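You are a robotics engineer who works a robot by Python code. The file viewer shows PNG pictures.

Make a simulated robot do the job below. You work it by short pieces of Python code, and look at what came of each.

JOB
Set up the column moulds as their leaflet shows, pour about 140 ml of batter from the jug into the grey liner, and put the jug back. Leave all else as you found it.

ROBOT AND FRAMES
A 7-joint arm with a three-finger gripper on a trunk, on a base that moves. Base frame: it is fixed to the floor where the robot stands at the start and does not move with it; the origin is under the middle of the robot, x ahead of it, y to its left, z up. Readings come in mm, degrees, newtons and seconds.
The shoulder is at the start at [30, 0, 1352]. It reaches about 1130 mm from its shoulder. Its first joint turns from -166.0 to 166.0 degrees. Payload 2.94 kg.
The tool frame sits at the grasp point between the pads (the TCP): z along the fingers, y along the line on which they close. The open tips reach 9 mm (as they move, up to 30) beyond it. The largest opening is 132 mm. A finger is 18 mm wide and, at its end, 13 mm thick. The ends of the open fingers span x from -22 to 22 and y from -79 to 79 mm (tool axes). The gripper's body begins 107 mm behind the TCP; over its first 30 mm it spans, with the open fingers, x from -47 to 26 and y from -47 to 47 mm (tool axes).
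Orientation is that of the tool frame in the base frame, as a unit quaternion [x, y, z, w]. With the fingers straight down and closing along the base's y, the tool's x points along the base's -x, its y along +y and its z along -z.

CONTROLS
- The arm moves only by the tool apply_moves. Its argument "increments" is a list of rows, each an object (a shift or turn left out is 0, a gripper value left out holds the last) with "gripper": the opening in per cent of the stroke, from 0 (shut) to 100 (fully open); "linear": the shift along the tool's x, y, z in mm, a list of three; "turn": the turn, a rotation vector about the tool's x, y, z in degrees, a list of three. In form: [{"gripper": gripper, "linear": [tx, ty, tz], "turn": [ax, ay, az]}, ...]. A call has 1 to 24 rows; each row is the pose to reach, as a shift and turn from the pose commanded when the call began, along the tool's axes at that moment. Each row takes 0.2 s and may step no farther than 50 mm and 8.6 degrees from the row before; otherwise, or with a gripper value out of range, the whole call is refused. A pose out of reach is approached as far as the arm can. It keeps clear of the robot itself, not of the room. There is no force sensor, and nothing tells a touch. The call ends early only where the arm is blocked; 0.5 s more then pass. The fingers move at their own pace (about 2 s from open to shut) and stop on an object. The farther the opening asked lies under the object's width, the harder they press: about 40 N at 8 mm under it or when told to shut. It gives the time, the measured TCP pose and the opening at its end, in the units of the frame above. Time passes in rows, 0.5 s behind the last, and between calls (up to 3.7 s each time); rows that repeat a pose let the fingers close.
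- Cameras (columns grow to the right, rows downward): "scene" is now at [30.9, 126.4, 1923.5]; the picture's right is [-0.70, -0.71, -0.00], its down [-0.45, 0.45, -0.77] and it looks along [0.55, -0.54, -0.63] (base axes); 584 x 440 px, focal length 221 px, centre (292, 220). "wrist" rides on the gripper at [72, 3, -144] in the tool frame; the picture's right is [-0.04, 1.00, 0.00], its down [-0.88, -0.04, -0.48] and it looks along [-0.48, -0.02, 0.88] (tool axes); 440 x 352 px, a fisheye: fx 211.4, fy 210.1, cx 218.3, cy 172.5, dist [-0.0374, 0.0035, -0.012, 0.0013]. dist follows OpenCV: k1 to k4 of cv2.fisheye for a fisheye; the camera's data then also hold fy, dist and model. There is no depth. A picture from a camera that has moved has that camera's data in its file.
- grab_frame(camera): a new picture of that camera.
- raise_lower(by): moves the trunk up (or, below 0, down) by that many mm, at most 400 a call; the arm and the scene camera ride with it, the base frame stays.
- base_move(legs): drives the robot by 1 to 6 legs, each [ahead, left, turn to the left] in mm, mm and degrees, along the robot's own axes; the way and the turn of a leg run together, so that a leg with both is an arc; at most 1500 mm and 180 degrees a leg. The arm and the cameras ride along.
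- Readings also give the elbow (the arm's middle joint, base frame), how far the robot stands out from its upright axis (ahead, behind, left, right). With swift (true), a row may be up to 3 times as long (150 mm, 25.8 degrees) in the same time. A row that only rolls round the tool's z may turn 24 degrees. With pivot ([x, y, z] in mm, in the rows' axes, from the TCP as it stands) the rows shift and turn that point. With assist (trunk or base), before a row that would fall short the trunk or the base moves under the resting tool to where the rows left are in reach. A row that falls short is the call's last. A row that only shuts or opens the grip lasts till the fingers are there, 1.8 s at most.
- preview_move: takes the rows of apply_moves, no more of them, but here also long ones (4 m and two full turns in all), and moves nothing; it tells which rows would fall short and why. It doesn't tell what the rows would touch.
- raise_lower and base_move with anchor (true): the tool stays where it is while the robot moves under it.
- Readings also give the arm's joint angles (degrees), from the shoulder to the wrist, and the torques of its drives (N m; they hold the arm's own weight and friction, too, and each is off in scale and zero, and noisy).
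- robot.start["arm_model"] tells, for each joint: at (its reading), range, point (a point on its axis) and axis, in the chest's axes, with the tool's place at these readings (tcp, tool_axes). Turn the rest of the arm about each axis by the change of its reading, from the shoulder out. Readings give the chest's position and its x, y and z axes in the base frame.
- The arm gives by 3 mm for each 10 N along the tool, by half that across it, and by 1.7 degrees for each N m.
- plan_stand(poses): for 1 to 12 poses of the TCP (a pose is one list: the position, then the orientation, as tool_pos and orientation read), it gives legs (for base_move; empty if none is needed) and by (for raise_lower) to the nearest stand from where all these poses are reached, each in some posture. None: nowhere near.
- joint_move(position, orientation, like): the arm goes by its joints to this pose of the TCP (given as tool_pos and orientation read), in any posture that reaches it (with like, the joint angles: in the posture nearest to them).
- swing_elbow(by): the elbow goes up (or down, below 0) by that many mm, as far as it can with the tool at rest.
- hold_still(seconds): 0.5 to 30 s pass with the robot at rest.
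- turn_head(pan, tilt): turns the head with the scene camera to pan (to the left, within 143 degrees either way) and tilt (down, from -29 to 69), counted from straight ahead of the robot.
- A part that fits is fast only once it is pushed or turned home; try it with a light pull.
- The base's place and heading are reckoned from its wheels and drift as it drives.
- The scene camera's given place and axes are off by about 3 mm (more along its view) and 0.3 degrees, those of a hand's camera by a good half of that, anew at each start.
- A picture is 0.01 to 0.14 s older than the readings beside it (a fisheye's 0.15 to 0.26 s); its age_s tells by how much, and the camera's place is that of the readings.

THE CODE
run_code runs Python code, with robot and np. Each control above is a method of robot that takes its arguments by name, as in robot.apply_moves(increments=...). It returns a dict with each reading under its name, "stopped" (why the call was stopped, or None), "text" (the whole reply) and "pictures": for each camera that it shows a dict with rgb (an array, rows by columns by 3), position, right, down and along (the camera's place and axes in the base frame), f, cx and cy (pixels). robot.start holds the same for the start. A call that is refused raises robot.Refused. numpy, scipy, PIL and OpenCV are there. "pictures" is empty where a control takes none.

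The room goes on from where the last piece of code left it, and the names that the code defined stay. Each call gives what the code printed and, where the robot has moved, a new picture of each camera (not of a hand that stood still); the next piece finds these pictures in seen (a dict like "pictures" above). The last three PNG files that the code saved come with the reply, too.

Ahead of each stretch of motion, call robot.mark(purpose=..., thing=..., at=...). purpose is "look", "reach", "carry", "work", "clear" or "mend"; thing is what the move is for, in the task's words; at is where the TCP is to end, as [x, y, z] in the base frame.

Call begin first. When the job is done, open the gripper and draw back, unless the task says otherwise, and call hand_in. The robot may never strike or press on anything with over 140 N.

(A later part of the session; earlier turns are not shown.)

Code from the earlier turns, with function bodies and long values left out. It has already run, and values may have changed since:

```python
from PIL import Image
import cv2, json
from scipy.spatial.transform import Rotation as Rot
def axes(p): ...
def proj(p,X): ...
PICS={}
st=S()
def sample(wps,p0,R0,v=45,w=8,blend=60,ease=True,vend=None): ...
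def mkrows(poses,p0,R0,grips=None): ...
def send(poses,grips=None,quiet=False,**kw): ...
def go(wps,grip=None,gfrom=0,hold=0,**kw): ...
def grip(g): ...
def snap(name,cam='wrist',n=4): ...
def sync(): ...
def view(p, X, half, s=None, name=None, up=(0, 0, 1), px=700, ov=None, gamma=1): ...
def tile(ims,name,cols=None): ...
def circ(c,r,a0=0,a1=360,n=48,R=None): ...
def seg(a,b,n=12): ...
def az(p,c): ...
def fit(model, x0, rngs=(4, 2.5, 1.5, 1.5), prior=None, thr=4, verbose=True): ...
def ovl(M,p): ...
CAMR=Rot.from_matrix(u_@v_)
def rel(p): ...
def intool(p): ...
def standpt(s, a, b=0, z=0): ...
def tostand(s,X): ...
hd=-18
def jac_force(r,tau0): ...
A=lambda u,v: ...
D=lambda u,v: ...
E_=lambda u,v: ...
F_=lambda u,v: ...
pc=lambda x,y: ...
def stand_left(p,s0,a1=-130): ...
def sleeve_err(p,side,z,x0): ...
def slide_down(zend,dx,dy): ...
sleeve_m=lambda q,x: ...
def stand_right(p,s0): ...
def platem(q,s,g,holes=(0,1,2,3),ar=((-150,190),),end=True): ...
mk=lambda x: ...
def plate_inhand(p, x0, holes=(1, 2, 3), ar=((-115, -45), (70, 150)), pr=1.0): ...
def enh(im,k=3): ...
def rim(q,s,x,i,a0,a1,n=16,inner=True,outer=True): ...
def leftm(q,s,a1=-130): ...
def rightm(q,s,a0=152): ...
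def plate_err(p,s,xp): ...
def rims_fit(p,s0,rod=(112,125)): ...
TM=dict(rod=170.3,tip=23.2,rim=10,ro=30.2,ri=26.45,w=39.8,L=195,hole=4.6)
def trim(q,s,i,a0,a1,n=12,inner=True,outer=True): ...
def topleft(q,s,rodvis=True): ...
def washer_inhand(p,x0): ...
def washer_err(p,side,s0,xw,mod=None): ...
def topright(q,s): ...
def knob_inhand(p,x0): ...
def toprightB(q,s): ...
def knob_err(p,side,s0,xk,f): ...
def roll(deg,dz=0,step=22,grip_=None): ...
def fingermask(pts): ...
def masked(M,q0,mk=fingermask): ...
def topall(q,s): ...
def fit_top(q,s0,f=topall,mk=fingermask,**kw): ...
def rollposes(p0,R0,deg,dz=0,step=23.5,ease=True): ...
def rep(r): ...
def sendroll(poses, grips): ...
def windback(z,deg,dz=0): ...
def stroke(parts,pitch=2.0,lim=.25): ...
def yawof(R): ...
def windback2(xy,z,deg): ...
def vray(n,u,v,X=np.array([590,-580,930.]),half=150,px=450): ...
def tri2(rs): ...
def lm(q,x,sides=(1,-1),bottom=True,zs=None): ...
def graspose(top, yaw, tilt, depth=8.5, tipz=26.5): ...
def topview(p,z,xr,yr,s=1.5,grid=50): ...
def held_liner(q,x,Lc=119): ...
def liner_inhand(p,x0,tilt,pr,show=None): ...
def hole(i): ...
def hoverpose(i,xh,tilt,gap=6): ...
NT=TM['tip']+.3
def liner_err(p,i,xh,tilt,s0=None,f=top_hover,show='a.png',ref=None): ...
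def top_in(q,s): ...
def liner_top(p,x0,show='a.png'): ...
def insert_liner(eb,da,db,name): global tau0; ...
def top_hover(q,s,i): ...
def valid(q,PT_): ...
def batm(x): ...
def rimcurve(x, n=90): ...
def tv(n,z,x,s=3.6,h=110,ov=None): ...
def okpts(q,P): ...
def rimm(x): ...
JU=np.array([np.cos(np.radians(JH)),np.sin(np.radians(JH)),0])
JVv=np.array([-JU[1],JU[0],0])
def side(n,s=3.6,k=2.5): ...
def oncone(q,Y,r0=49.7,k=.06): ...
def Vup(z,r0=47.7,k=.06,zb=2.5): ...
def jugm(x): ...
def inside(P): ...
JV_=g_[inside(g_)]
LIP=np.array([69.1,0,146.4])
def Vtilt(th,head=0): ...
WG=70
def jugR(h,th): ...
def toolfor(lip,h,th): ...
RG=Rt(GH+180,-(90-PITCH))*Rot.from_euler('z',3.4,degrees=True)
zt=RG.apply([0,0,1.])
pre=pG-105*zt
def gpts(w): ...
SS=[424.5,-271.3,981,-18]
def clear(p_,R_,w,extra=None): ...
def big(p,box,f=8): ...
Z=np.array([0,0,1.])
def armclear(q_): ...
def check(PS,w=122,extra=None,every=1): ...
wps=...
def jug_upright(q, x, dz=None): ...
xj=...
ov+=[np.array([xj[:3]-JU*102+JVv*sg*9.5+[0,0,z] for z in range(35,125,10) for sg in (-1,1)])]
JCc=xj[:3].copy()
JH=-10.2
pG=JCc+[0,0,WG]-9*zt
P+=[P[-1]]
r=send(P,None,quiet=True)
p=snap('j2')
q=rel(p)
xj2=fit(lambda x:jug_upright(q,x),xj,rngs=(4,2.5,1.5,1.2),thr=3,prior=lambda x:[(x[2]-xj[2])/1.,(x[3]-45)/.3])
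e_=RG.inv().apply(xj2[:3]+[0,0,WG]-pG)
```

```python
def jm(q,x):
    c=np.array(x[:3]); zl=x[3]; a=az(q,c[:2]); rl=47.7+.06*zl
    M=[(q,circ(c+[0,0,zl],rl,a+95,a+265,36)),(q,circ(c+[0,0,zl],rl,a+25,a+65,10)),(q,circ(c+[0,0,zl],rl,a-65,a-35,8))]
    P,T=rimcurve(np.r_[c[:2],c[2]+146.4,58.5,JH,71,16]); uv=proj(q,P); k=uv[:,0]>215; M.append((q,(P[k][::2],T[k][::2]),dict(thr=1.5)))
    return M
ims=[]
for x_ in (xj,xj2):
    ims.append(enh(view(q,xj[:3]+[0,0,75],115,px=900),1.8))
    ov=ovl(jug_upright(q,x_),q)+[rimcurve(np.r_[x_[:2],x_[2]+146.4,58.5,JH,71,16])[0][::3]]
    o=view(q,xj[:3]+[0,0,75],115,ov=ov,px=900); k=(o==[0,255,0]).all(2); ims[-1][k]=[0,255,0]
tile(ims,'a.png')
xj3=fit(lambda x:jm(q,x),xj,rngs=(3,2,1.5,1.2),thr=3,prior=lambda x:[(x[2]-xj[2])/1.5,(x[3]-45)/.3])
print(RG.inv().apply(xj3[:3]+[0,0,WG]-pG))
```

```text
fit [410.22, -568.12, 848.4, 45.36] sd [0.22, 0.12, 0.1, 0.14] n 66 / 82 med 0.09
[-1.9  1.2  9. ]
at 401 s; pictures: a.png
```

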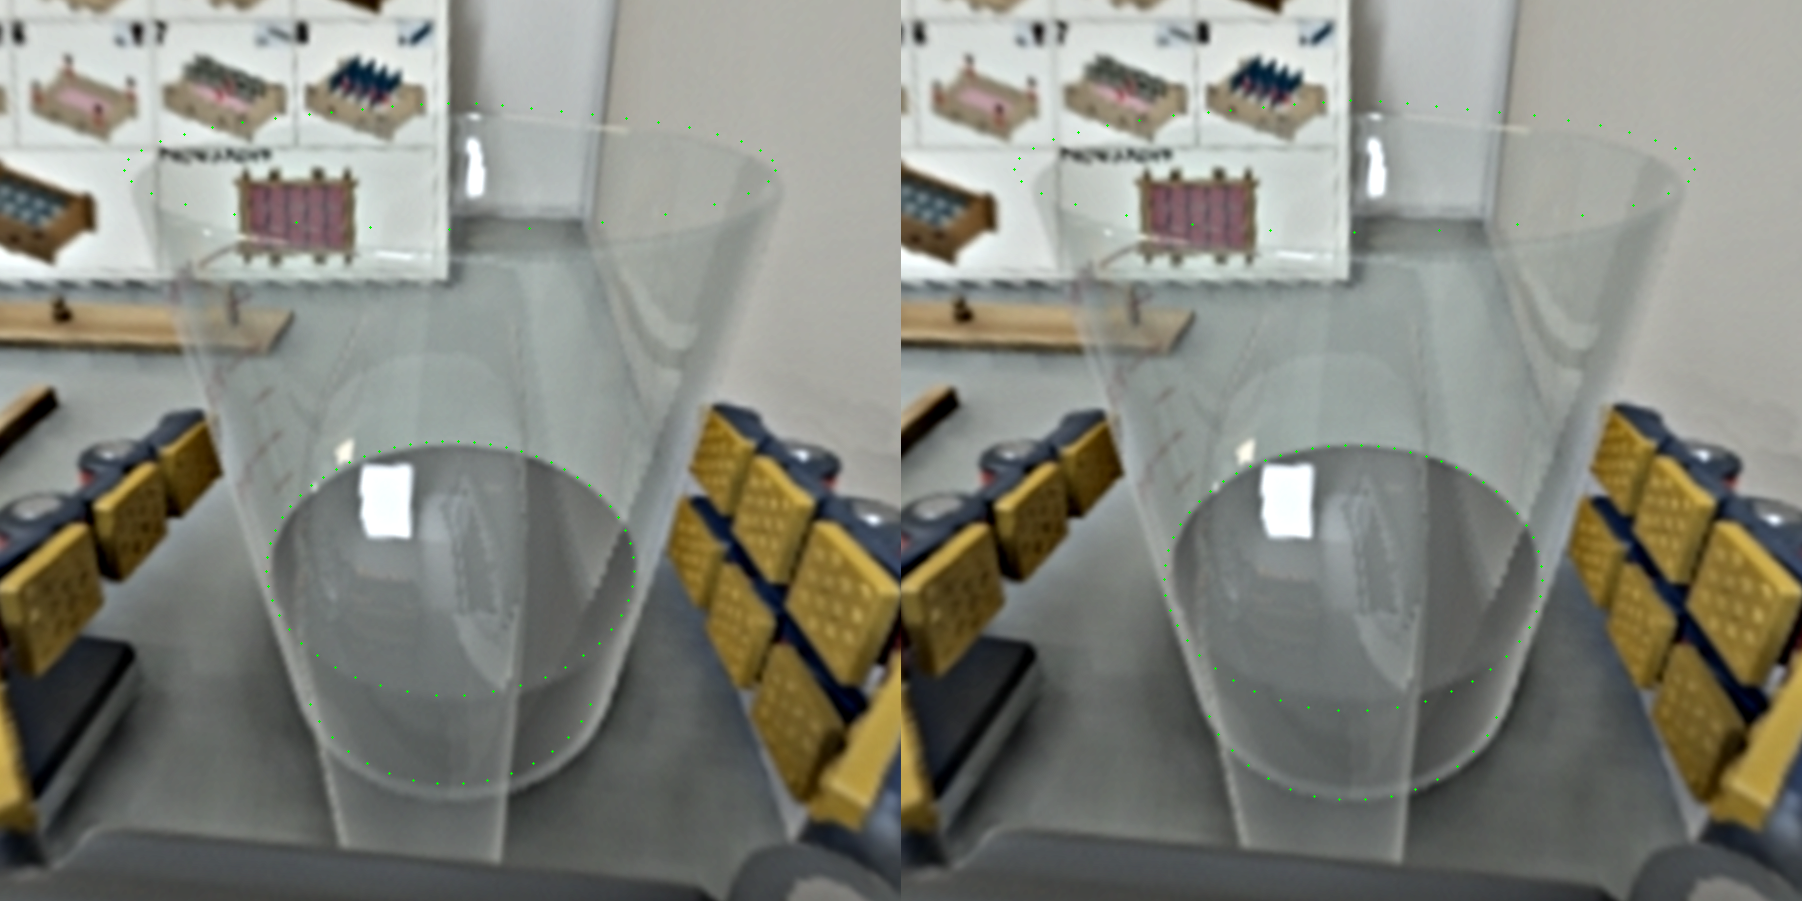

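```python
robot.mark(purpose='reach',thing='jug',at=pG.tolist())
grip(72); p=snap('j2g')
def jug_pose(x): return np.array(x[:3]),TJ_R0*Rot.from_rotvec(np.radians([x[3],x[4],x[5]]))
TJ_R0=RG.inv()*jugR(JH,0)
def jug_hand(qt,x,level=True,left=False):
    c,R=jug_pose(x); P,T=rimcurve(np.r_[0,0,146.4,58.5,0,71,16]); P=R.apply(P)+c; T=R.apply(T)
    k=np.ones(len(P),bool) if left else RK_; M=[(qt,(P[k][::2],T[k][::2]),dict(thr=1.5))]
    cj=R.inv().apply(np.array(qt['position'])-c)
    for sd in (1,-1):
        zs=np.r_[np.linspace(10,40,6),np.linspace(100,135,6)] if sd<0 else np.linspace(10,35,5)
        # outline of the cone
        apex=-49.7/.06; rho=np.hypot(*cj[:2]); a0=np.arctan2(cj[1],cj[0]); da=np.arccos(np.clip(.06*(cj[2]-apex)/rho,-1,1)); a=a0-sd*da
        Q=np.array([[(49.7+.06*z)*np.cos(a),(49.7+.06*z)*np.sin(a),z] for z in zs]); Tq=np.tile(R.apply((Q[-1]-Q[0])/np.linalg.norm(Q[-1]-Q[0])),(len(zs),1))
        M.append((qt,(R.apply(Q)+c,Tq),dict(thr=1.5)))
    if level:
        zl=x[6]; rl=47.7+.06*zl
        M+=[(qt,circ(c+R.apply([0,0,zl]),rl,-85,85,36,R)),(qt,circ(c+R.apply([0,0,zl]),rl,205,245,10,R)),(qt,circ(c+R.apply([0,0,zl]),rl,115,145,8,R))]
    return M
qt=intool(p); x0=np.r_[RG.inv().apply(xj3[:3]-pG)-[0,1.2,0],0,0,0,45.3]
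c_,R_=jug_pose(x0); RK_=proj(qt,R_.apply(rimcurve(np.r_[0,0,146.4,58.5,0,71,16])[0])+c_)[:,0]>215
xq=fit(lambda x:jug_hand(qt,x),x0,rngs=(3,2,1.5,1.2),thr=3,prior=lambda x:[x[3]/2,x[4]/1,x[5]/1,(x[6]-45.3)/.5])
def showjug(qt,x,M,name):
    c,R=jug_pose(x); X=c+R.apply([0,0,75]); im=enh(view(qt,X,115,px=1000,up=(1,0,0)),1.8); o=view(qt,X,115,px=1000,up=(1,0,0),ov=ovl(M,qt)); im[(o==[0,255,0]).all(2)]=[0,255,0]
    if name: Image.fromarray(im).save(name)
    return im
showjug(qt,xq,jug_hand(qt,xq),'a.png'); print(x0)
```

```text
t 401.7 pos [ 401.7 -565.3  922.5] err [-0.4  0.1  0.6] rot err [-0.06, 0.22, -0.01] grip 111.3 stop None 
  q [80.6, 60.7, 25.4, 54.2, 89.5, 77.2, 43.4] tau [-1.1, -29.05, -34.53, -8.53, 0.72, 1.3, -0.21] trunk 293.0
fit [-70.56, 4.39, 21.78, 0.15, -0.2, 0.01, 45.72] sd [0.11, 0.11, 0.22, 0.11, 0.1, 0.98, 0.18] n 81 / 99 med 0.14
[-70.7   4.1  21.1   0.    0.    0.   45.3]
at 402 s; pictures: scene, wrist, a.png
```

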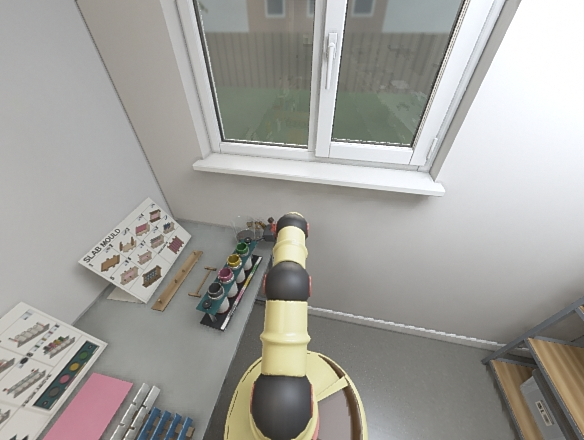

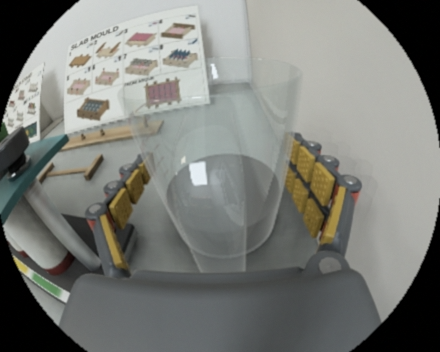

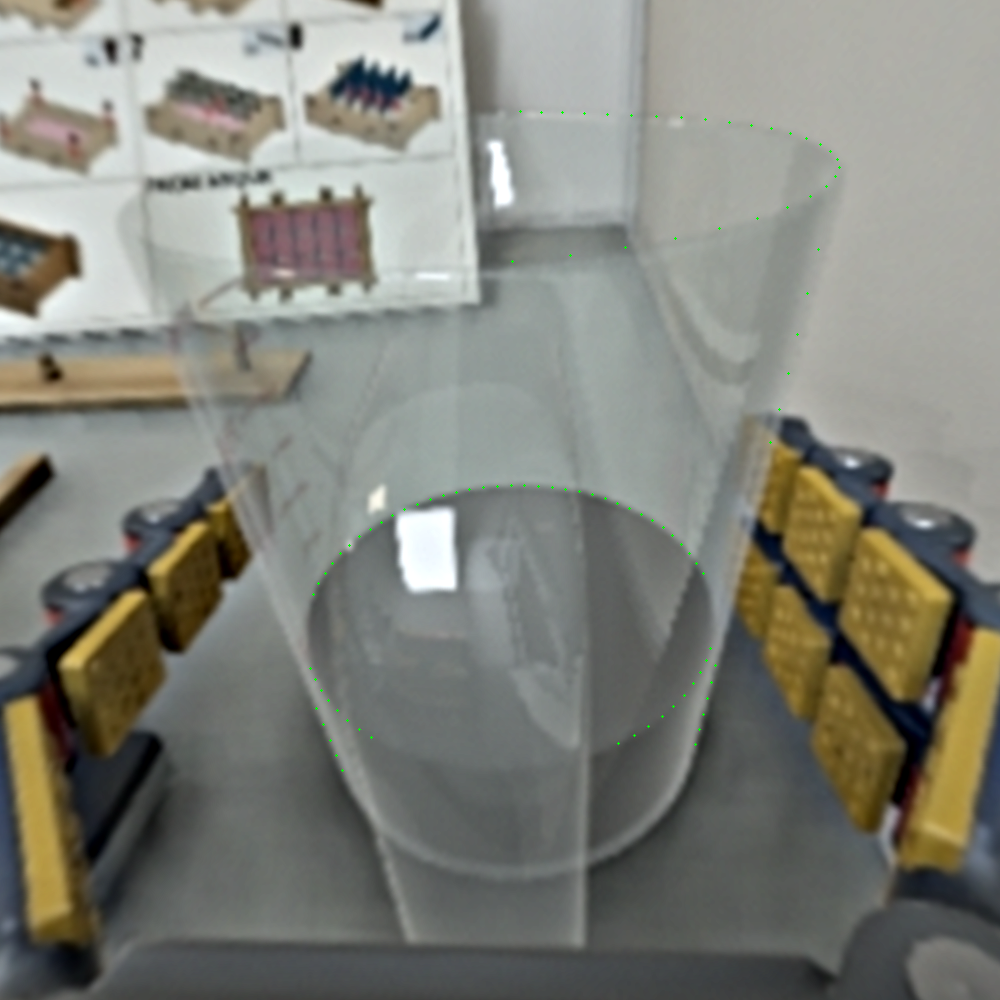

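```python
r=robot.grab_frame(camera='wrist'); print(r['text'][:300])
p=snap('j2g2',n=8); qt=intool(p)
w=111.3
ov=[np.array([[x,sy*w/2,z] for x in xs for z in (17.6,9.5,-4,-26,-48)]) for sy,xs in ((1,(22,4,-4,-22)),(-1,(9,-9)))]
ims=[view(qt,[0,sy*55,0],45,up=(1,0,0),ov=ov,px=800) for sy in (-1,1)]
tile(ims,'a.png')
```

```text
taken
at 402 s; pictures: a.png
```

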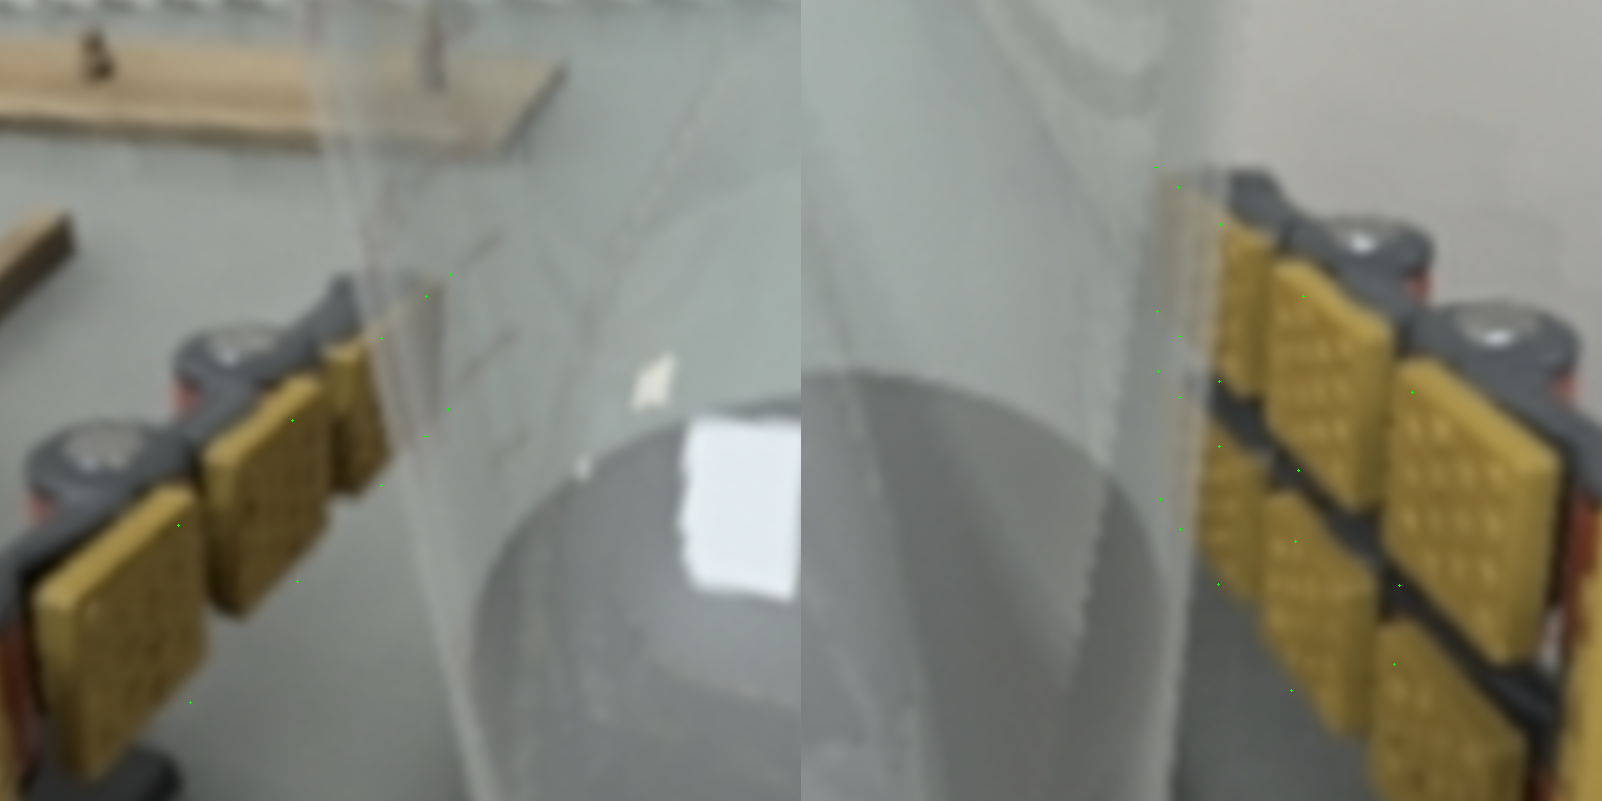

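```python
TJ_p,TJ_R=jug_pose(xq)
def toolbase(c,h,th):
    Rj=jugR(h,th); R=Rj*TJ_R.inv(); return np.array(c,float)-R.apply(TJ_p),R
def smooth(wps,p0,R0,v=32,w=5,ramp=(3,4)):
    D=sample(wps,p0,R0,v=v/10,w=w/10,ease=False); D=[(np.array(p0),R0)]+D; T=(len(D)-1)/10
    n=int(np.ceil(T+(ramp[0]+ramp[1])/2)); ww=np.ones(n)
    for i in range(min(ramp[0],n)): ww[i]=min(ww[i],(i+1)/(ramp[0]+1))
    for i in range(min(ramp[1],n)): ww[-1-i]=min(ww[-1-i],(i+.7)/(ramp[1]+1))
    out=[]
    for x in np.cumsum(ww)/ww.sum()*(len(D)-1):
        i=min(int(x),len(D)-2); t=x-i; out.append((D[i][0]+(D[i+1][0]-D[i][0])*t,D[i][1]*Rot.from_rotvec((D[i][1].inv()*D[i+1][1]).as_rotvec()*t)))
    return out
JP=np.r_[np.concatenate([circ([0,0,z],49.7+.06*z,n=24)[0] for z in (0,30,60,90,112)]),rimcurve(np.r_[0,0,146.4,58.5,0,71,16])[0][::3],[[-102,0,30],[-102,0,130],[63.5,0,129]]]
def jugpts(): return TJ_R.apply(JP)+TJ_p
PH=-6.0; PU=jugR(PH,0).apply([1,0,0]); GL=np.array([458.5,-166.,1015.5])
J0=RG.apply(TJ_p)+pG; print(J0)
lift=(pG+[-3,2,35],RG)
wps=[(*toolbase([375,-545,950],JH,0),40),(*toolbase([290,-470,1025],JH,3),60),(*toolbase([262,-330,1020],-8,16),60),(*toolfor(GL-45*PU+[0,-12,75],PH,40),40),toolfor(GL-12*PU+[0,0,24],PH,50)]
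PS=smooth(wps,*lift,v=34,w=5.5)
check([lift]+PS,112,jugpts())
```

```text
[ 411.  -567.4  848.5]
1 [ 399. -563.  957.] [81. 58. 24. 58. 89. 78. 44.] 0.0 sill,wall (140, 19) wall,stand,table (24, 20, 34)
2 [ 396. -561.  964.] [81. 57. 25. 58. 89. 78. 45.] 0.0 sill,wall (136, 20) wall,stand,table (25, 19, 41)
3 [ 389. -557.  978.] [82. 54. 25. 60. 89. 78. 45.] 0.0 sill,wall (128, 23) wall,stand,table (28, 17, 56)
4 [ 378. -550.  999.] [83. 51. 26. 62. 88. 79. 45.] 0.0 sill,wall (116, 27) wall,stand,table (32, 17, 77)
5 [ 361. -537. 1025.] [84. 47. 27. 65. 86. 79. 45.] 0.0 sill,wall (92, 36) wall,stand,table (41, 20, 102)
6 [ 342. -521. 1046.] [86. 42. 28. 68. 85. 80. 45.] 0.0 sill,wall (74, 49) wall,stand,table (54, 23, 122)
7 [ 322. -502. 1064.] [88. 38. 30. 71. 83. 81. 45.] 0.0 sill,wall (65, 63) wall,stand,table (68, 15, 140)
8 [ 304. -481. 1081.] [90. 34. 31. 74. 81. 81. 45.] 0.0 sill,wall (69, 80) wall,stand,table (85, 10, 156)
9 [ 290. -454. 1092.] [91. 29. 33. 78. 78. 81. 44.] 0.0 sill,wall (87, 104) wall,stand,table (109, 15, 165)
10 [ 282. -422. 1096.] [92. 24. 34. 82. 75. 79. 43.] 0.0 sill,wall (104, 133) wall,stand,table (138, 27, 167)
11 [ 279. -389. 1095.] [93. 19. 36. 86. 73. 77. 42.] 0.0 sill,wall (128, 164) wall,stand,table (169, 35, 164)
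12 [ 277. -357. 1094.] [93. 14. 38. 91. 70. 75. 42.] 0.0 sill,wall (154, 195) wall,stand,table (201, 44, 160)
13 [ 278. -324. 1093.] [94.  8. 40. 95. 67. 72. 42.] 0.0 sill,wall (182, 228) wall,stand,table (233, 55, 156)
14 [ 282. -291. 1091.] [93.  2. 42. 99. 65. 69. 42.] 0.0 sill,wall (213, 260) wall,stand,table (266, 64, 152)
15 [ 288. -259. 1090.] [ 92.  -4.  43. 103.  62.  65.  44.] 0.0 sill,wall (245, 293) wall,stand,table (298, 67, 149)
16 [ 295. -227. 1088.] [ 90. -10.  45. 107.  59.  62.  47.] 0.0 sill,wall (278, 326) wall,stand,table (331, 71, 146)
17 [ 301. -194. 1086.] [ 88. -17.  47. 111.  56.  58.  50.] 0.0 sill,wall (310, 359) wall,stand,table (364, 71, 143)
18 [ 312. -167. 1080.] [ 84. -23.  48. 114.  52.  54.  56.] 0.0 sill,wall (339, 388) wall,stand,table (393, 64, 137)
19 [ 323. -158. 1070.] [ 80. -24.  48. 115.  49.  49.  61.] 0.0 sill,wall (352, 399) wall,stand,table (405, 46, 127)
20 [ 333. -155. 1061.] [ 77. -25.  48. 115.  47.  46.  65.] 0.0 sill,wall (358, 404) wall,stand,table (409, 30, 119)
21 [ 339. -154. 1055.] [ 74. -24.  48. 115.  46.  44.  67.] 0.0 sill,wall (361, 407) wall,stand,table (412, 21, 113)
22 [ 341. -153. 1052.] [ 74. -24.  48. 115.  45.  43.  69.] 0.0 sill,wall (363, 408) wall,stand,table (413, 17, 111)
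at 402 s; pictures: none, as the robot has not moved
```

```python
robot.mark(purpose='carry',thing='jug',at=toolfor(GL-12*PU+[0,0,24],PH,50)[0].tolist())
tau_e=np.array(st.r['joint torques'])
r=send(smooth([lift],st.cp,st.cR,v=16,ramp=(1,1)),None,quiet=True); rep(r); print('load',-jac_force(r,tau_e))
p=snap('j3'); qt=intool(p)
xq2=fit(lambda x:jug_hand(qt,x),xq,rngs=(3,2,1.5,1.2),thr=3,prior=lambda x:[x[3]/2,x[4]/1,x[5]/1,(x[6]-45.5)/.5])
showjug(qt,xq2,jug_hand(qt,xq2),'a.png'); print(xq)
```

```text
cmd [ 399.1 -563.4  956.9] meas [ 401.5 -562.9  956.4] F -12.7 J7 44.3 tau [1.39, 1.9, -0.12] w 111.3 rot err [-0.1 -0.3 -0.2] None
load 4.453679297057229
fit [-70.24, 3.54, 21.95, 0.76, -0.13, 0.02, 45.1] sd [0.15, 0.14, 0.3, 0.12, 0.12, 0.99, 0.24] n 77 / 99 med 0.21
[-70.6   4.4  21.8   0.1  -0.2   0.   45.7]
at 403 s; pictures: scene, wrist, a.png
```

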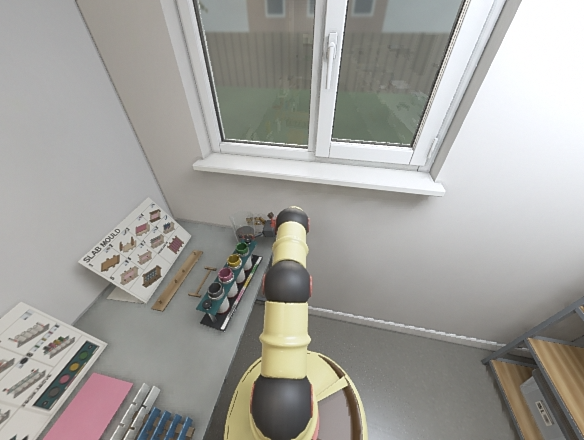

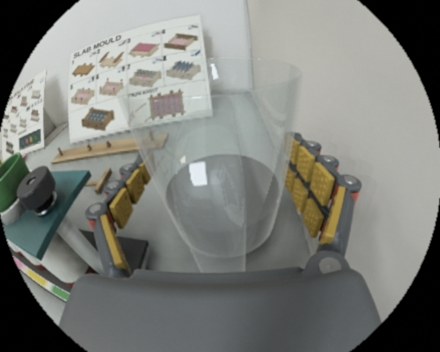

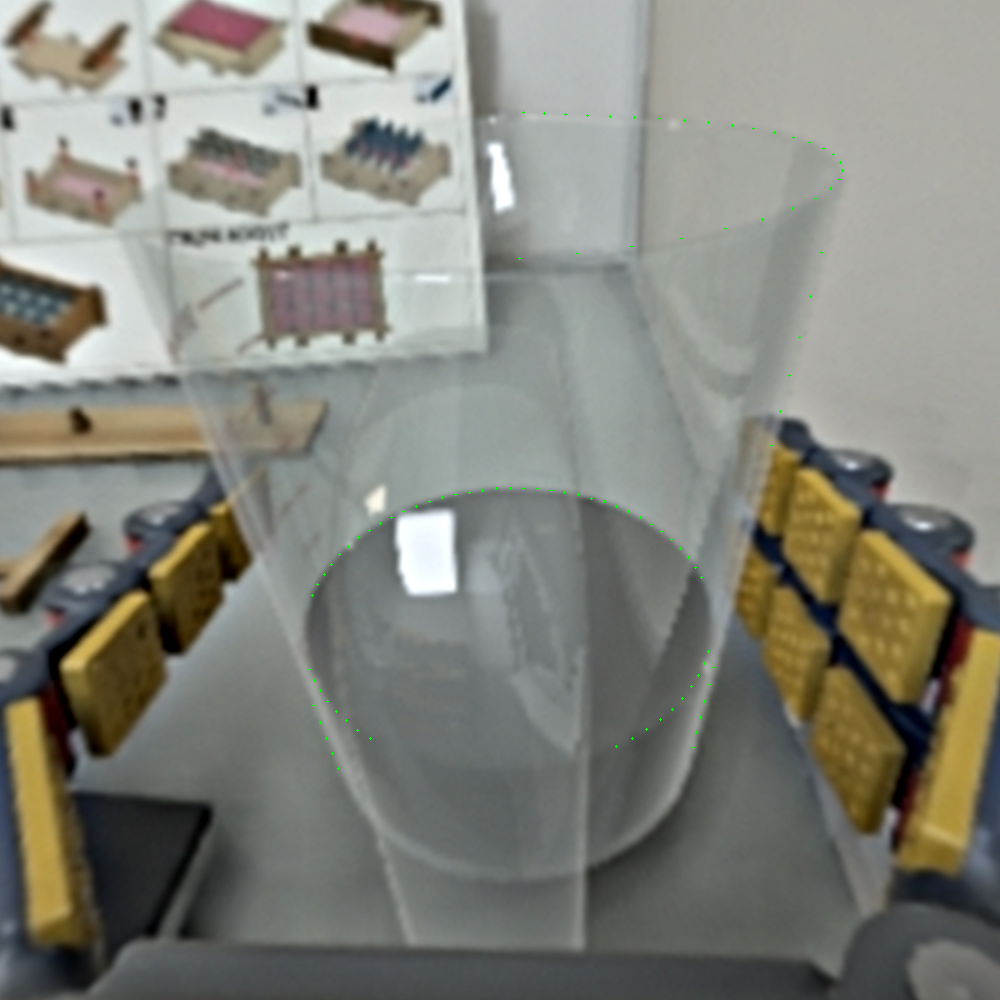

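```python
xq=(xq+xq2)/2; TJ_p,TJ_R=jug_pose(xq)
endp=toolfor(GL-12*PU+[0,0,25],PH,49)
wps=[(*toolbase([374,-547,962],JH,0),40),(*toolbase([282,-476,1042],JH,3),60),(*toolbase([260,-330,1025],-8,16),60),(*toolfor(GL-45*PU+[0,-12,75],PH,39),40),endp]
PS=smooth(wps,st.cp,st.cR,v=34,w=5.5)
cl=np.array([clear(*w_,112,jugpts()) for w_ in PS]); print(len(PS),cl.min(0))
print(robot.preview_move(increments=mkrows(PS,st.cp,st.cR))['text'])
assert cl[:,1].min()>=15
robot.mark(purpose='carry',thing='jug',at=endp[0].tolist())
r=send(PS)
if r['stopped']: sync()
p=snap('j4',n=6)
Image.fromarray(cv2.resize(enh(p['rgb'],1.5),None,fx=2.8,fy=2.8,interpolation=cv2.INTER_LANCZOS4)).save('a.png')
```

```text
21 [25 17 42]
every row is in reach
t 408.2 pos [ 340.6 -154.4 1049. ] err [-0.1 -1.4 -2.5] rot err [-0.02, 0.07, 0.15] grip 111.3 stop None 
  q [74.4, -12.4, 32.8, 124.9, 51.2, 40.2, 60.3] tau [-0.67, -10.85, -27.21, -8.85, 0.45, 0.5, -0.02] trunk 293.0
at 409 s; pictures: scene, wrist, a.png
```

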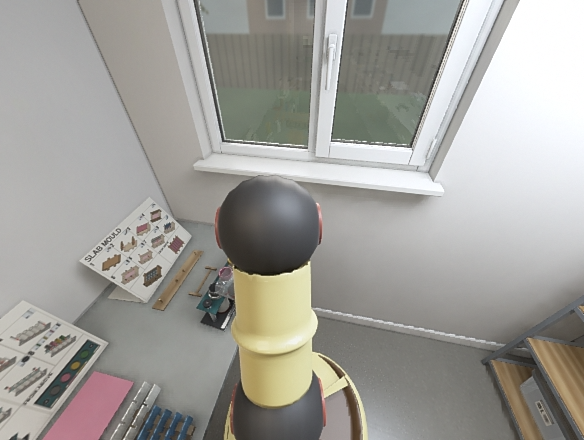

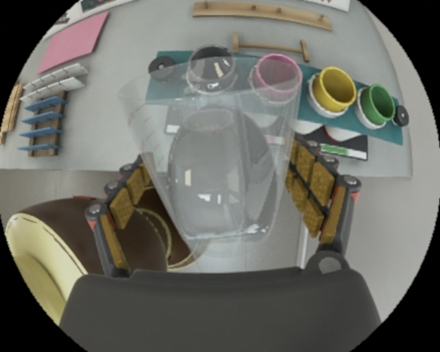

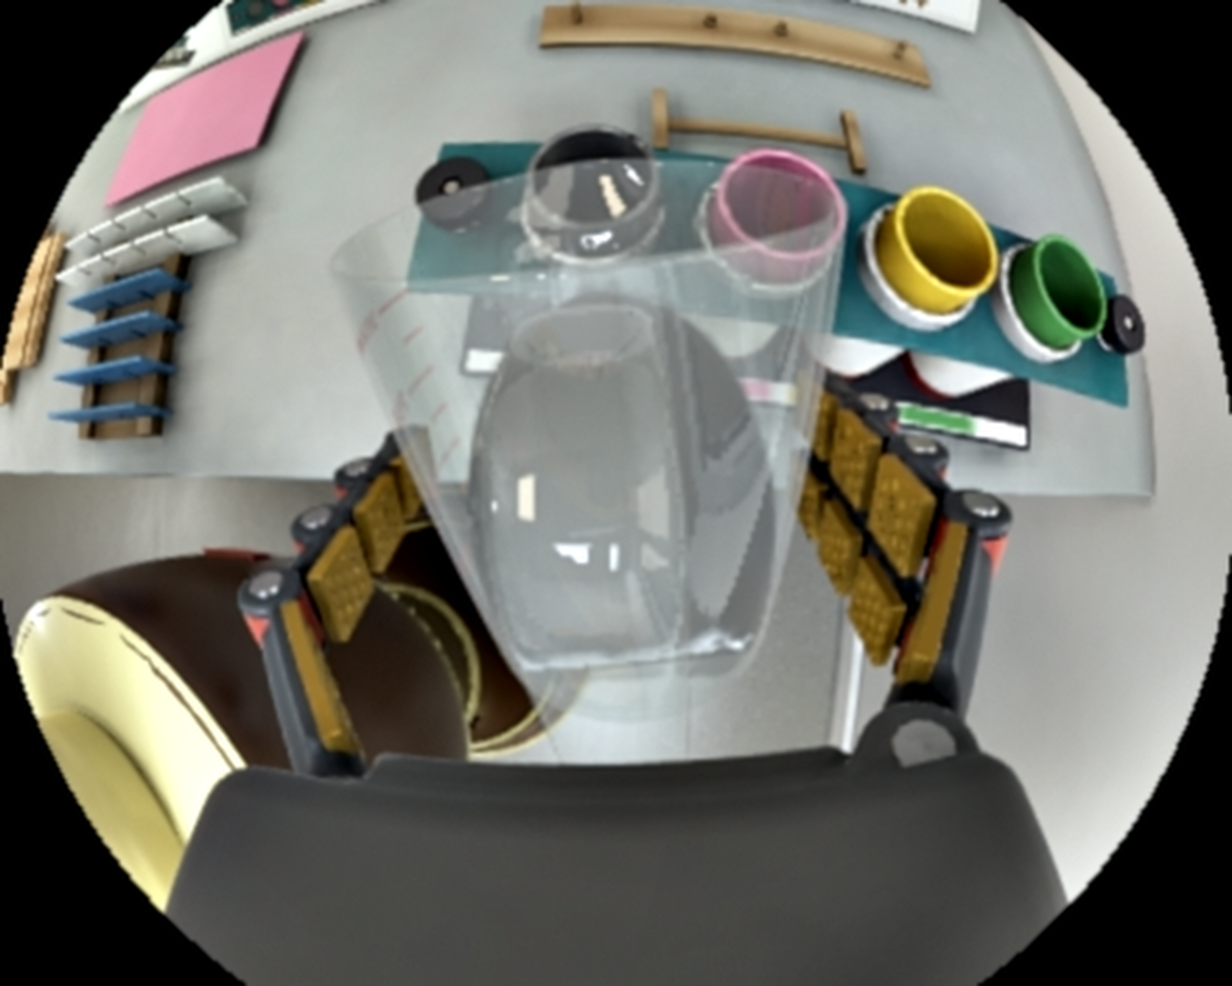

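```python
def stand_pour(q,s):
    M=[(q,seg(standpt(s,-187,TM['w']),standpt(s,-145,TM['w']),8)),(q,seg(standpt(s,-82,TM['w']),standpt(s,-55,TM['w']),6)),(q,seg(standpt(s,30,-TM['w']),standpt(s,185,-TM['w']),16)),(q,seg(standpt(s,-TM['L'],-36,0),standpt(s,-TM['L'],-5,0),6)),(q,seg(standpt(s,-187,-TM['w']),standpt(s,-150,-TM['w']),6))]
    for i,(a0,a1) in ((0,(-70,70)),(1,(-80,60)),(2,(0,360)),(3,(0,360))):
        M.append((q,circ(standpt(s,(i-1.5)*74,0,34.5),22.2,hd+a0,hd+a1,20)))
    M.append((q,circ(standpt(s,-TM['rod']+.4,0,NT),16,hd-60,hd+120,12)))
    return M
p=PICS['j4']; q=rel(p)
sP=fit(lambda s:stand_pour(q,s),[425,-270.5,983.5,-18.1],rngs=(3,2,1.5,1.2))
def grey_rim(q,s,x0=None):
    c=standpt(s,-111,0,34.5); m=lambda x:[(q,circ(x,22.2,hd-75,hd+75,24)),(q,circ(x,25.6,hd-60,hd+60,16))]
    return fit(m,c,rngs=(2,1.5,1.2),prior=lambda x:[(x[2]-c[2])/.3,(x[0]-c[0])/1.5,(x[1]-c[1])/1.5])
gr=grey_rim(q,sP); print('grey rim',gr,tostand(sP,gr))
Rm=Rot.from_matrix(axes(q))*CAMR.inv()
def jugworld(q,p): 
    Rm=Rot.from_matrix(axes(q))*CAMR.inv(); return p['cp']+Rm.apply(TJ_p),Rm*TJ_R
cj,Rj=jugworld(q,p); lipw=cj+Rj.apply(LIP); print('lip',lipw,'rel',(lipw-gr)@PU,(lipw-gr)@np.cross(Z,PU),(lipw-gr)[2],'tilt',np.degrees(np.arccos(Rj.apply(Z)[2])))
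def level_for(Rj,V):
    z=np.sort(JV_@Rj.inv().apply(Z)); return z[int(V*1000)]
def outline(cj,Rj,lev):
    n=Rj.inv().apply(Z); a=np.radians(np.arange(-178,180,4.)); den=n[2]+.06*(n[0]*np.cos(a)+n[1]*np.sin(a))
    z=(lev-47.7*(n[0]*np.cos(a)+n[1]*np.sin(a)))/den; k=(z>4)&(z<116); r_=47.7+.06*z
    P=np.c_[r_*np.cos(a),r_*np.sin(a),z]; T=np.gradient(P,axis=0); T/=np.linalg.norm(T,axis=1)[:,None]
    y=np.linspace(-30,30,13); x=(lev-n[2]*2.5-n[1]*y)/n[0]; Pb=np.c_[x,y,np.full(13,2.5)]
    return (Rj.apply(P[k])+cj,Rj.apply(T[k])),(Rj.apply(Pb)+cj,np.tile(Rj.apply([0,1.,0]),(13,1)))
lev=level_for(Rj,322); o1,o2=outline(cj,Rj,lev)
P_,_=rimcurve(np.r_[0,0,146.4,58.5,0,71,16]); rimw=Rj.apply(P_)+cj
im=enh(view(q,cj+Rj.apply([30,0,100]),125,px=1100,up=PU),1.6); o=view(q,cj+Rj.apply([30,0,100]),125,px=1100,up=PU,ov=[o1[0],o2[0],rimw[::2]]+ovl(stand_pour(q,sP),q)); im[(o==[0,255,0]).all(2)]=[0,255,0]
Image.fromarray(im).save('a.png')
view(q,gr,45,up=PU,name='b.png',px=800,gamma=.7,ov=[lipw,lipw*[1,1,0]+[0,0,gr[2]]]);
```

```text
fit [420.33, -272.04, 983.04, -18.11] sd [0.15, 0.15, 0.22, 0.06] n 125 / 134 med 0.3
fit [455.17, -167.64, 1017.58] sd [0.29, 0.19, 0.3] n 29 / 40 med 0.15
grey rim [ 455.2 -167.6 1017.6] [-110.1    0.6   34.5]
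lip [ 446.6 -164.5 1040.2] rel -8.882434378522264 2.211541310792461 22.646070688301165 tilt 49.148312572507415
at 409 s; pictures: a.png, b.png
```

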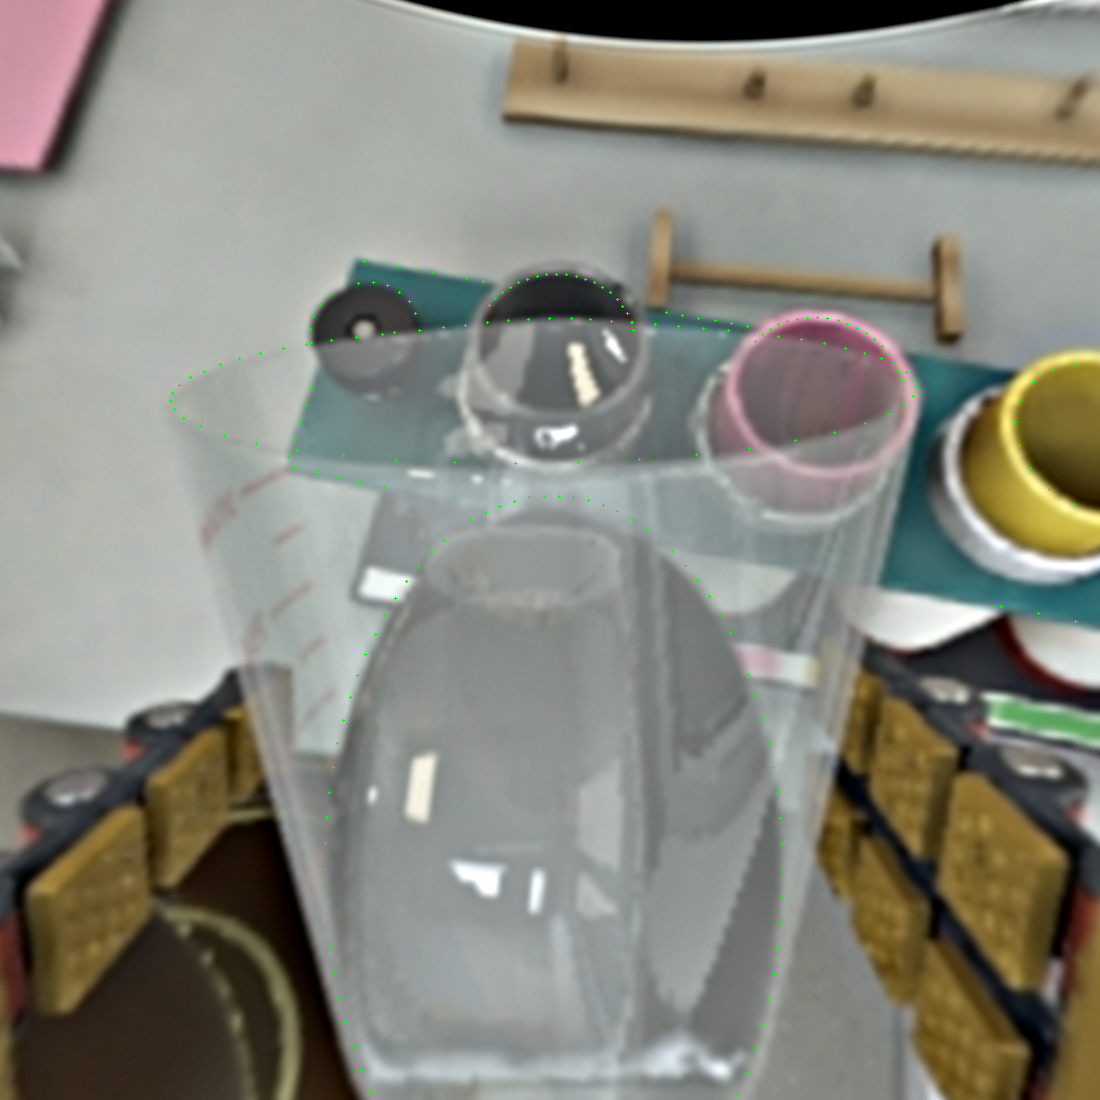

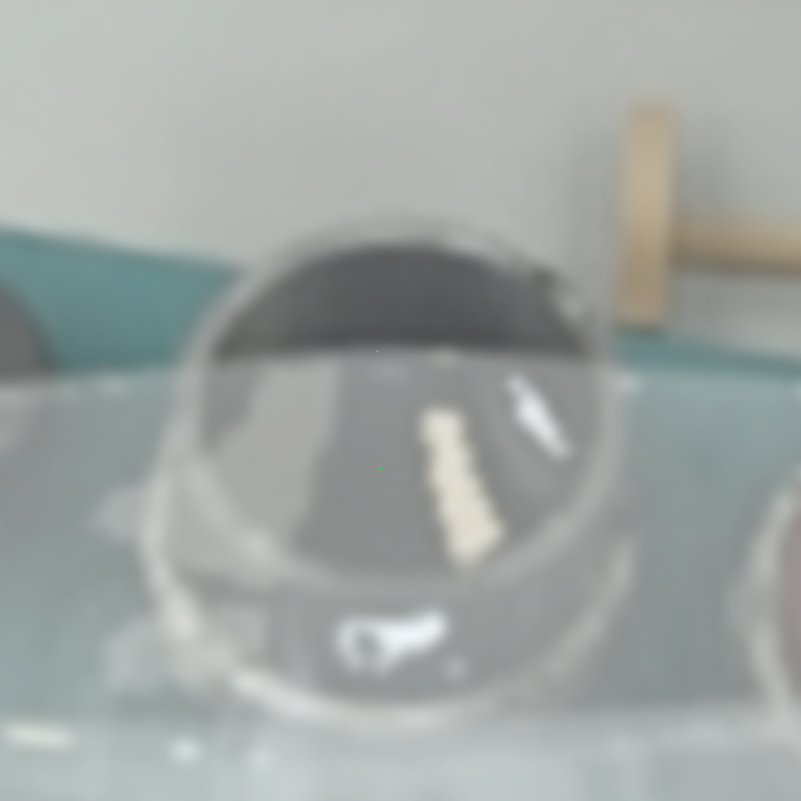

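```python
lip_cmd=GL-12*PU+[0,0,25]; PV=np.cross(Z,PU)
LIPT=lip_cmd+3.0*PU-2.0*PV+[0,0,-8.0]
TH=49.
def tilt_to(th,rate=1.0,hold=0,lip=None):
    global TH,lip_cmd
    n=max(1,int(np.ceil(abs(th-TH)/rate))); l1=lip_cmd if lip is None else lip
    P=[toolfor(lip_cmd+(l1-lip_cmd)*(i+1)/n,PH,TH+(th-TH)*(i+1)/n) for i in range(n)]; P+=[P[-1]]*hold
    r=send(P,None,quiet=True); TH=th; lip_cmd=l1
    print('t',r['time_s'],'tilt',th,'meas',round(np.degrees(np.arccos((st.R*TJ_R).apply(Z)[2])),2),'w',r['gripper_width'],r['stopped']); return r
def pourview(name,V=None,n=4):
    p=snap(name,n=n); q=rel(p); cj,Rj=jugworld(q,p)
    a=enh(view(q,cj+Rj.apply([30,0,95]),130,px=800,up=PU),1.6)
    if V is not None:
        o1,o2=outline(cj,Rj,level_for(Rj,V)); o=view(q,cj+Rj.apply([30,0,95]),130,px=800,up=PU,ov=[o1[0][::2],o2[0]]); a[(o==[0,255,0]).all(2)]=[0,255,0]
    b=enh(view(q,gr,42,up=PU,px=800,gamma=.7),1.5); return a,b
robot.mark(purpose='work',thing='pour batter into the grey liner',at=toolfor(LIPT,PH,65)[0].tolist())
tilt_to(56,rate=1.0,hold=1,lip=LIPT)
tile(list(pourview('q56',322)),'a.png')
```

```text
t 410.5 tilt 56 meas 56.02 w 111.3 None
at 411 s; pictures: scene, wrist, a.png
```

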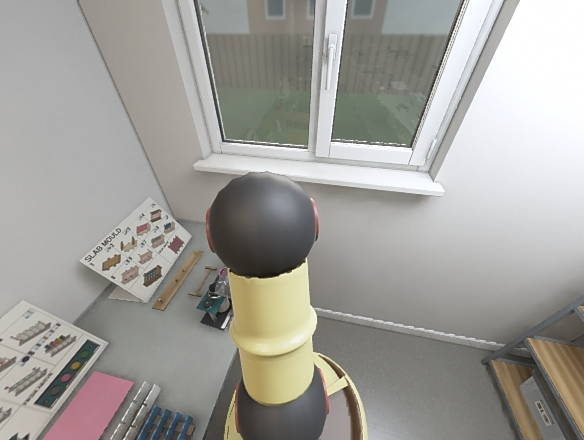

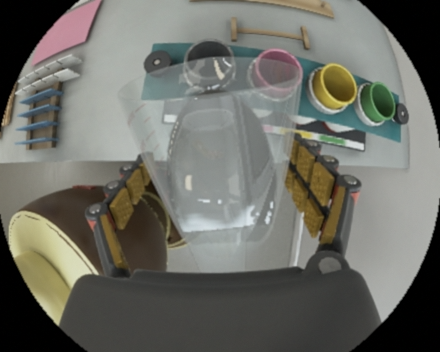

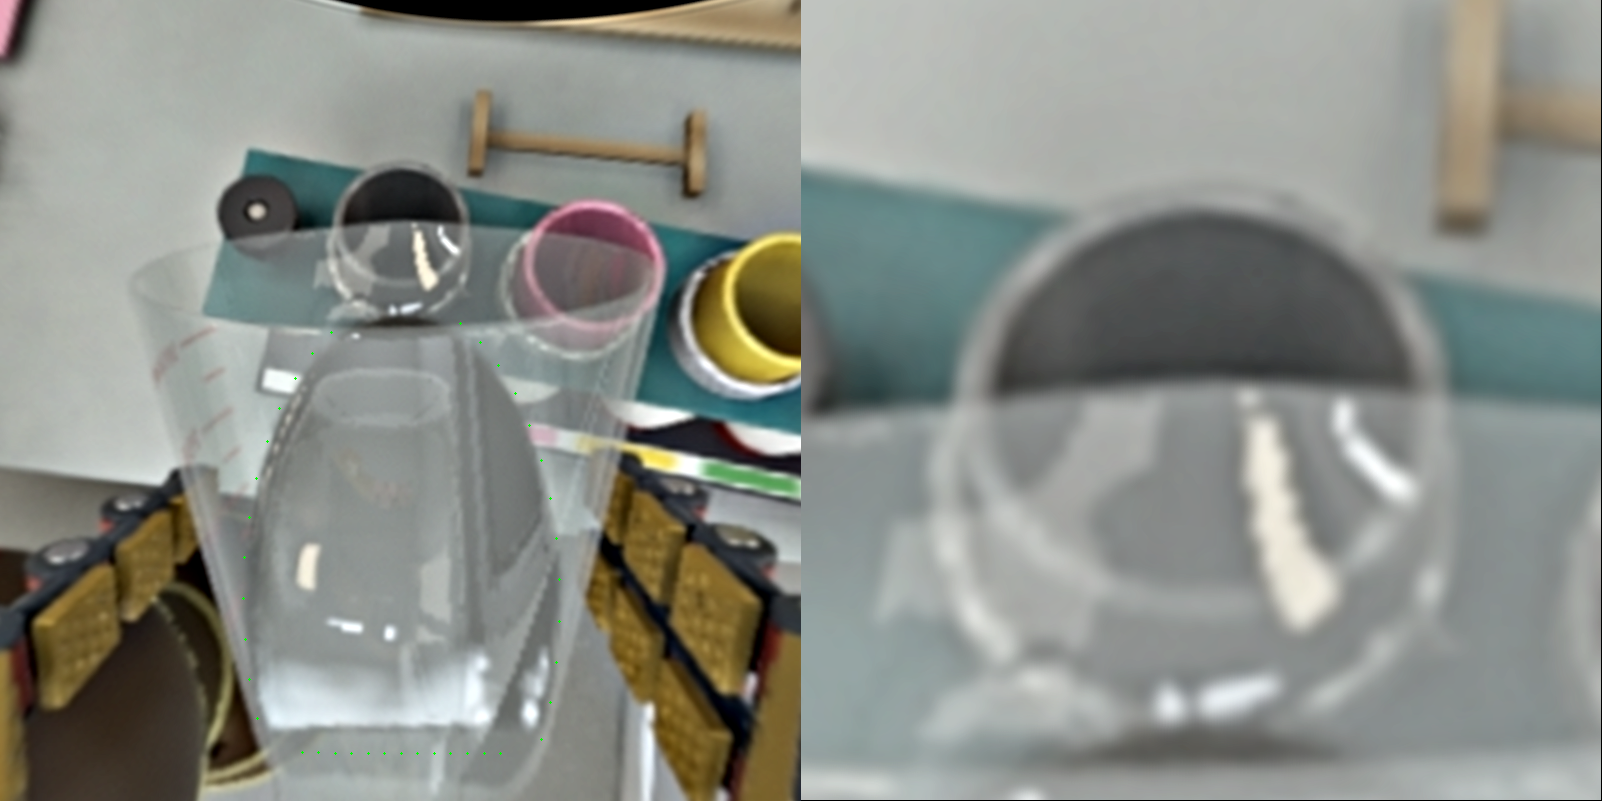

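```python
p=snap('q56b',n=8); q=rel(p); cj,Rj=jugworld(q,p)
def outl(cj,Rj,lev,r0,k,zb,zmax=112):
    n=Rj.inv().apply(Z); a=np.radians(np.arange(-178,180,4.)); den=n[2]+k*(n[0]*np.cos(a)+n[1]*np.sin(a))
    z=(lev-r0*(n[0]*np.cos(a)+n[1]*np.sin(a)))/den; r_=r0+k*z
    P=np.c_[r_*np.cos(a),r_*np.sin(a),z]; T=np.gradient(P,axis=0); T/=np.linalg.norm(T,axis=1)[:,None]
    y=np.linspace(-30,30,13); x=(lev-n[2]*zb-n[1]*y)/n[0]; Pb=np.c_[x,y,np.full(13,zb)]
    return (Rj.apply(P)+cj,Rj.apply(T),z),(Rj.apply(Pb)+cj,np.tile(Rj.apply([0,1.,0]),(13,1)))
ims=[]
for n in ('j4','q56b'):
    p=PICS[n]; q=rel(p); cj,Rj=jugworld(q,p); X=cj+Rj.apply([25,0,70]); a=enh(view(q,X,105,px=950,up=PU),2.2)
    for V,col in ((322,(0,255,0)),(280,(255,0,0))):
        (P,T,z),(Pb,_)=outl(cj,Rj,level_for(Rj,V),47.7,.06,2.5); o=view(q,X,105,px=950,up=PU,ov=[P[(z>3)&(z<125)][::2],Pb[::3]]); a[(o==[0,255,0]).all(2)]=col
    ims.append(a)
tile(ims,'a.png')
```

```text
at 411 s; pictures: a.png
```

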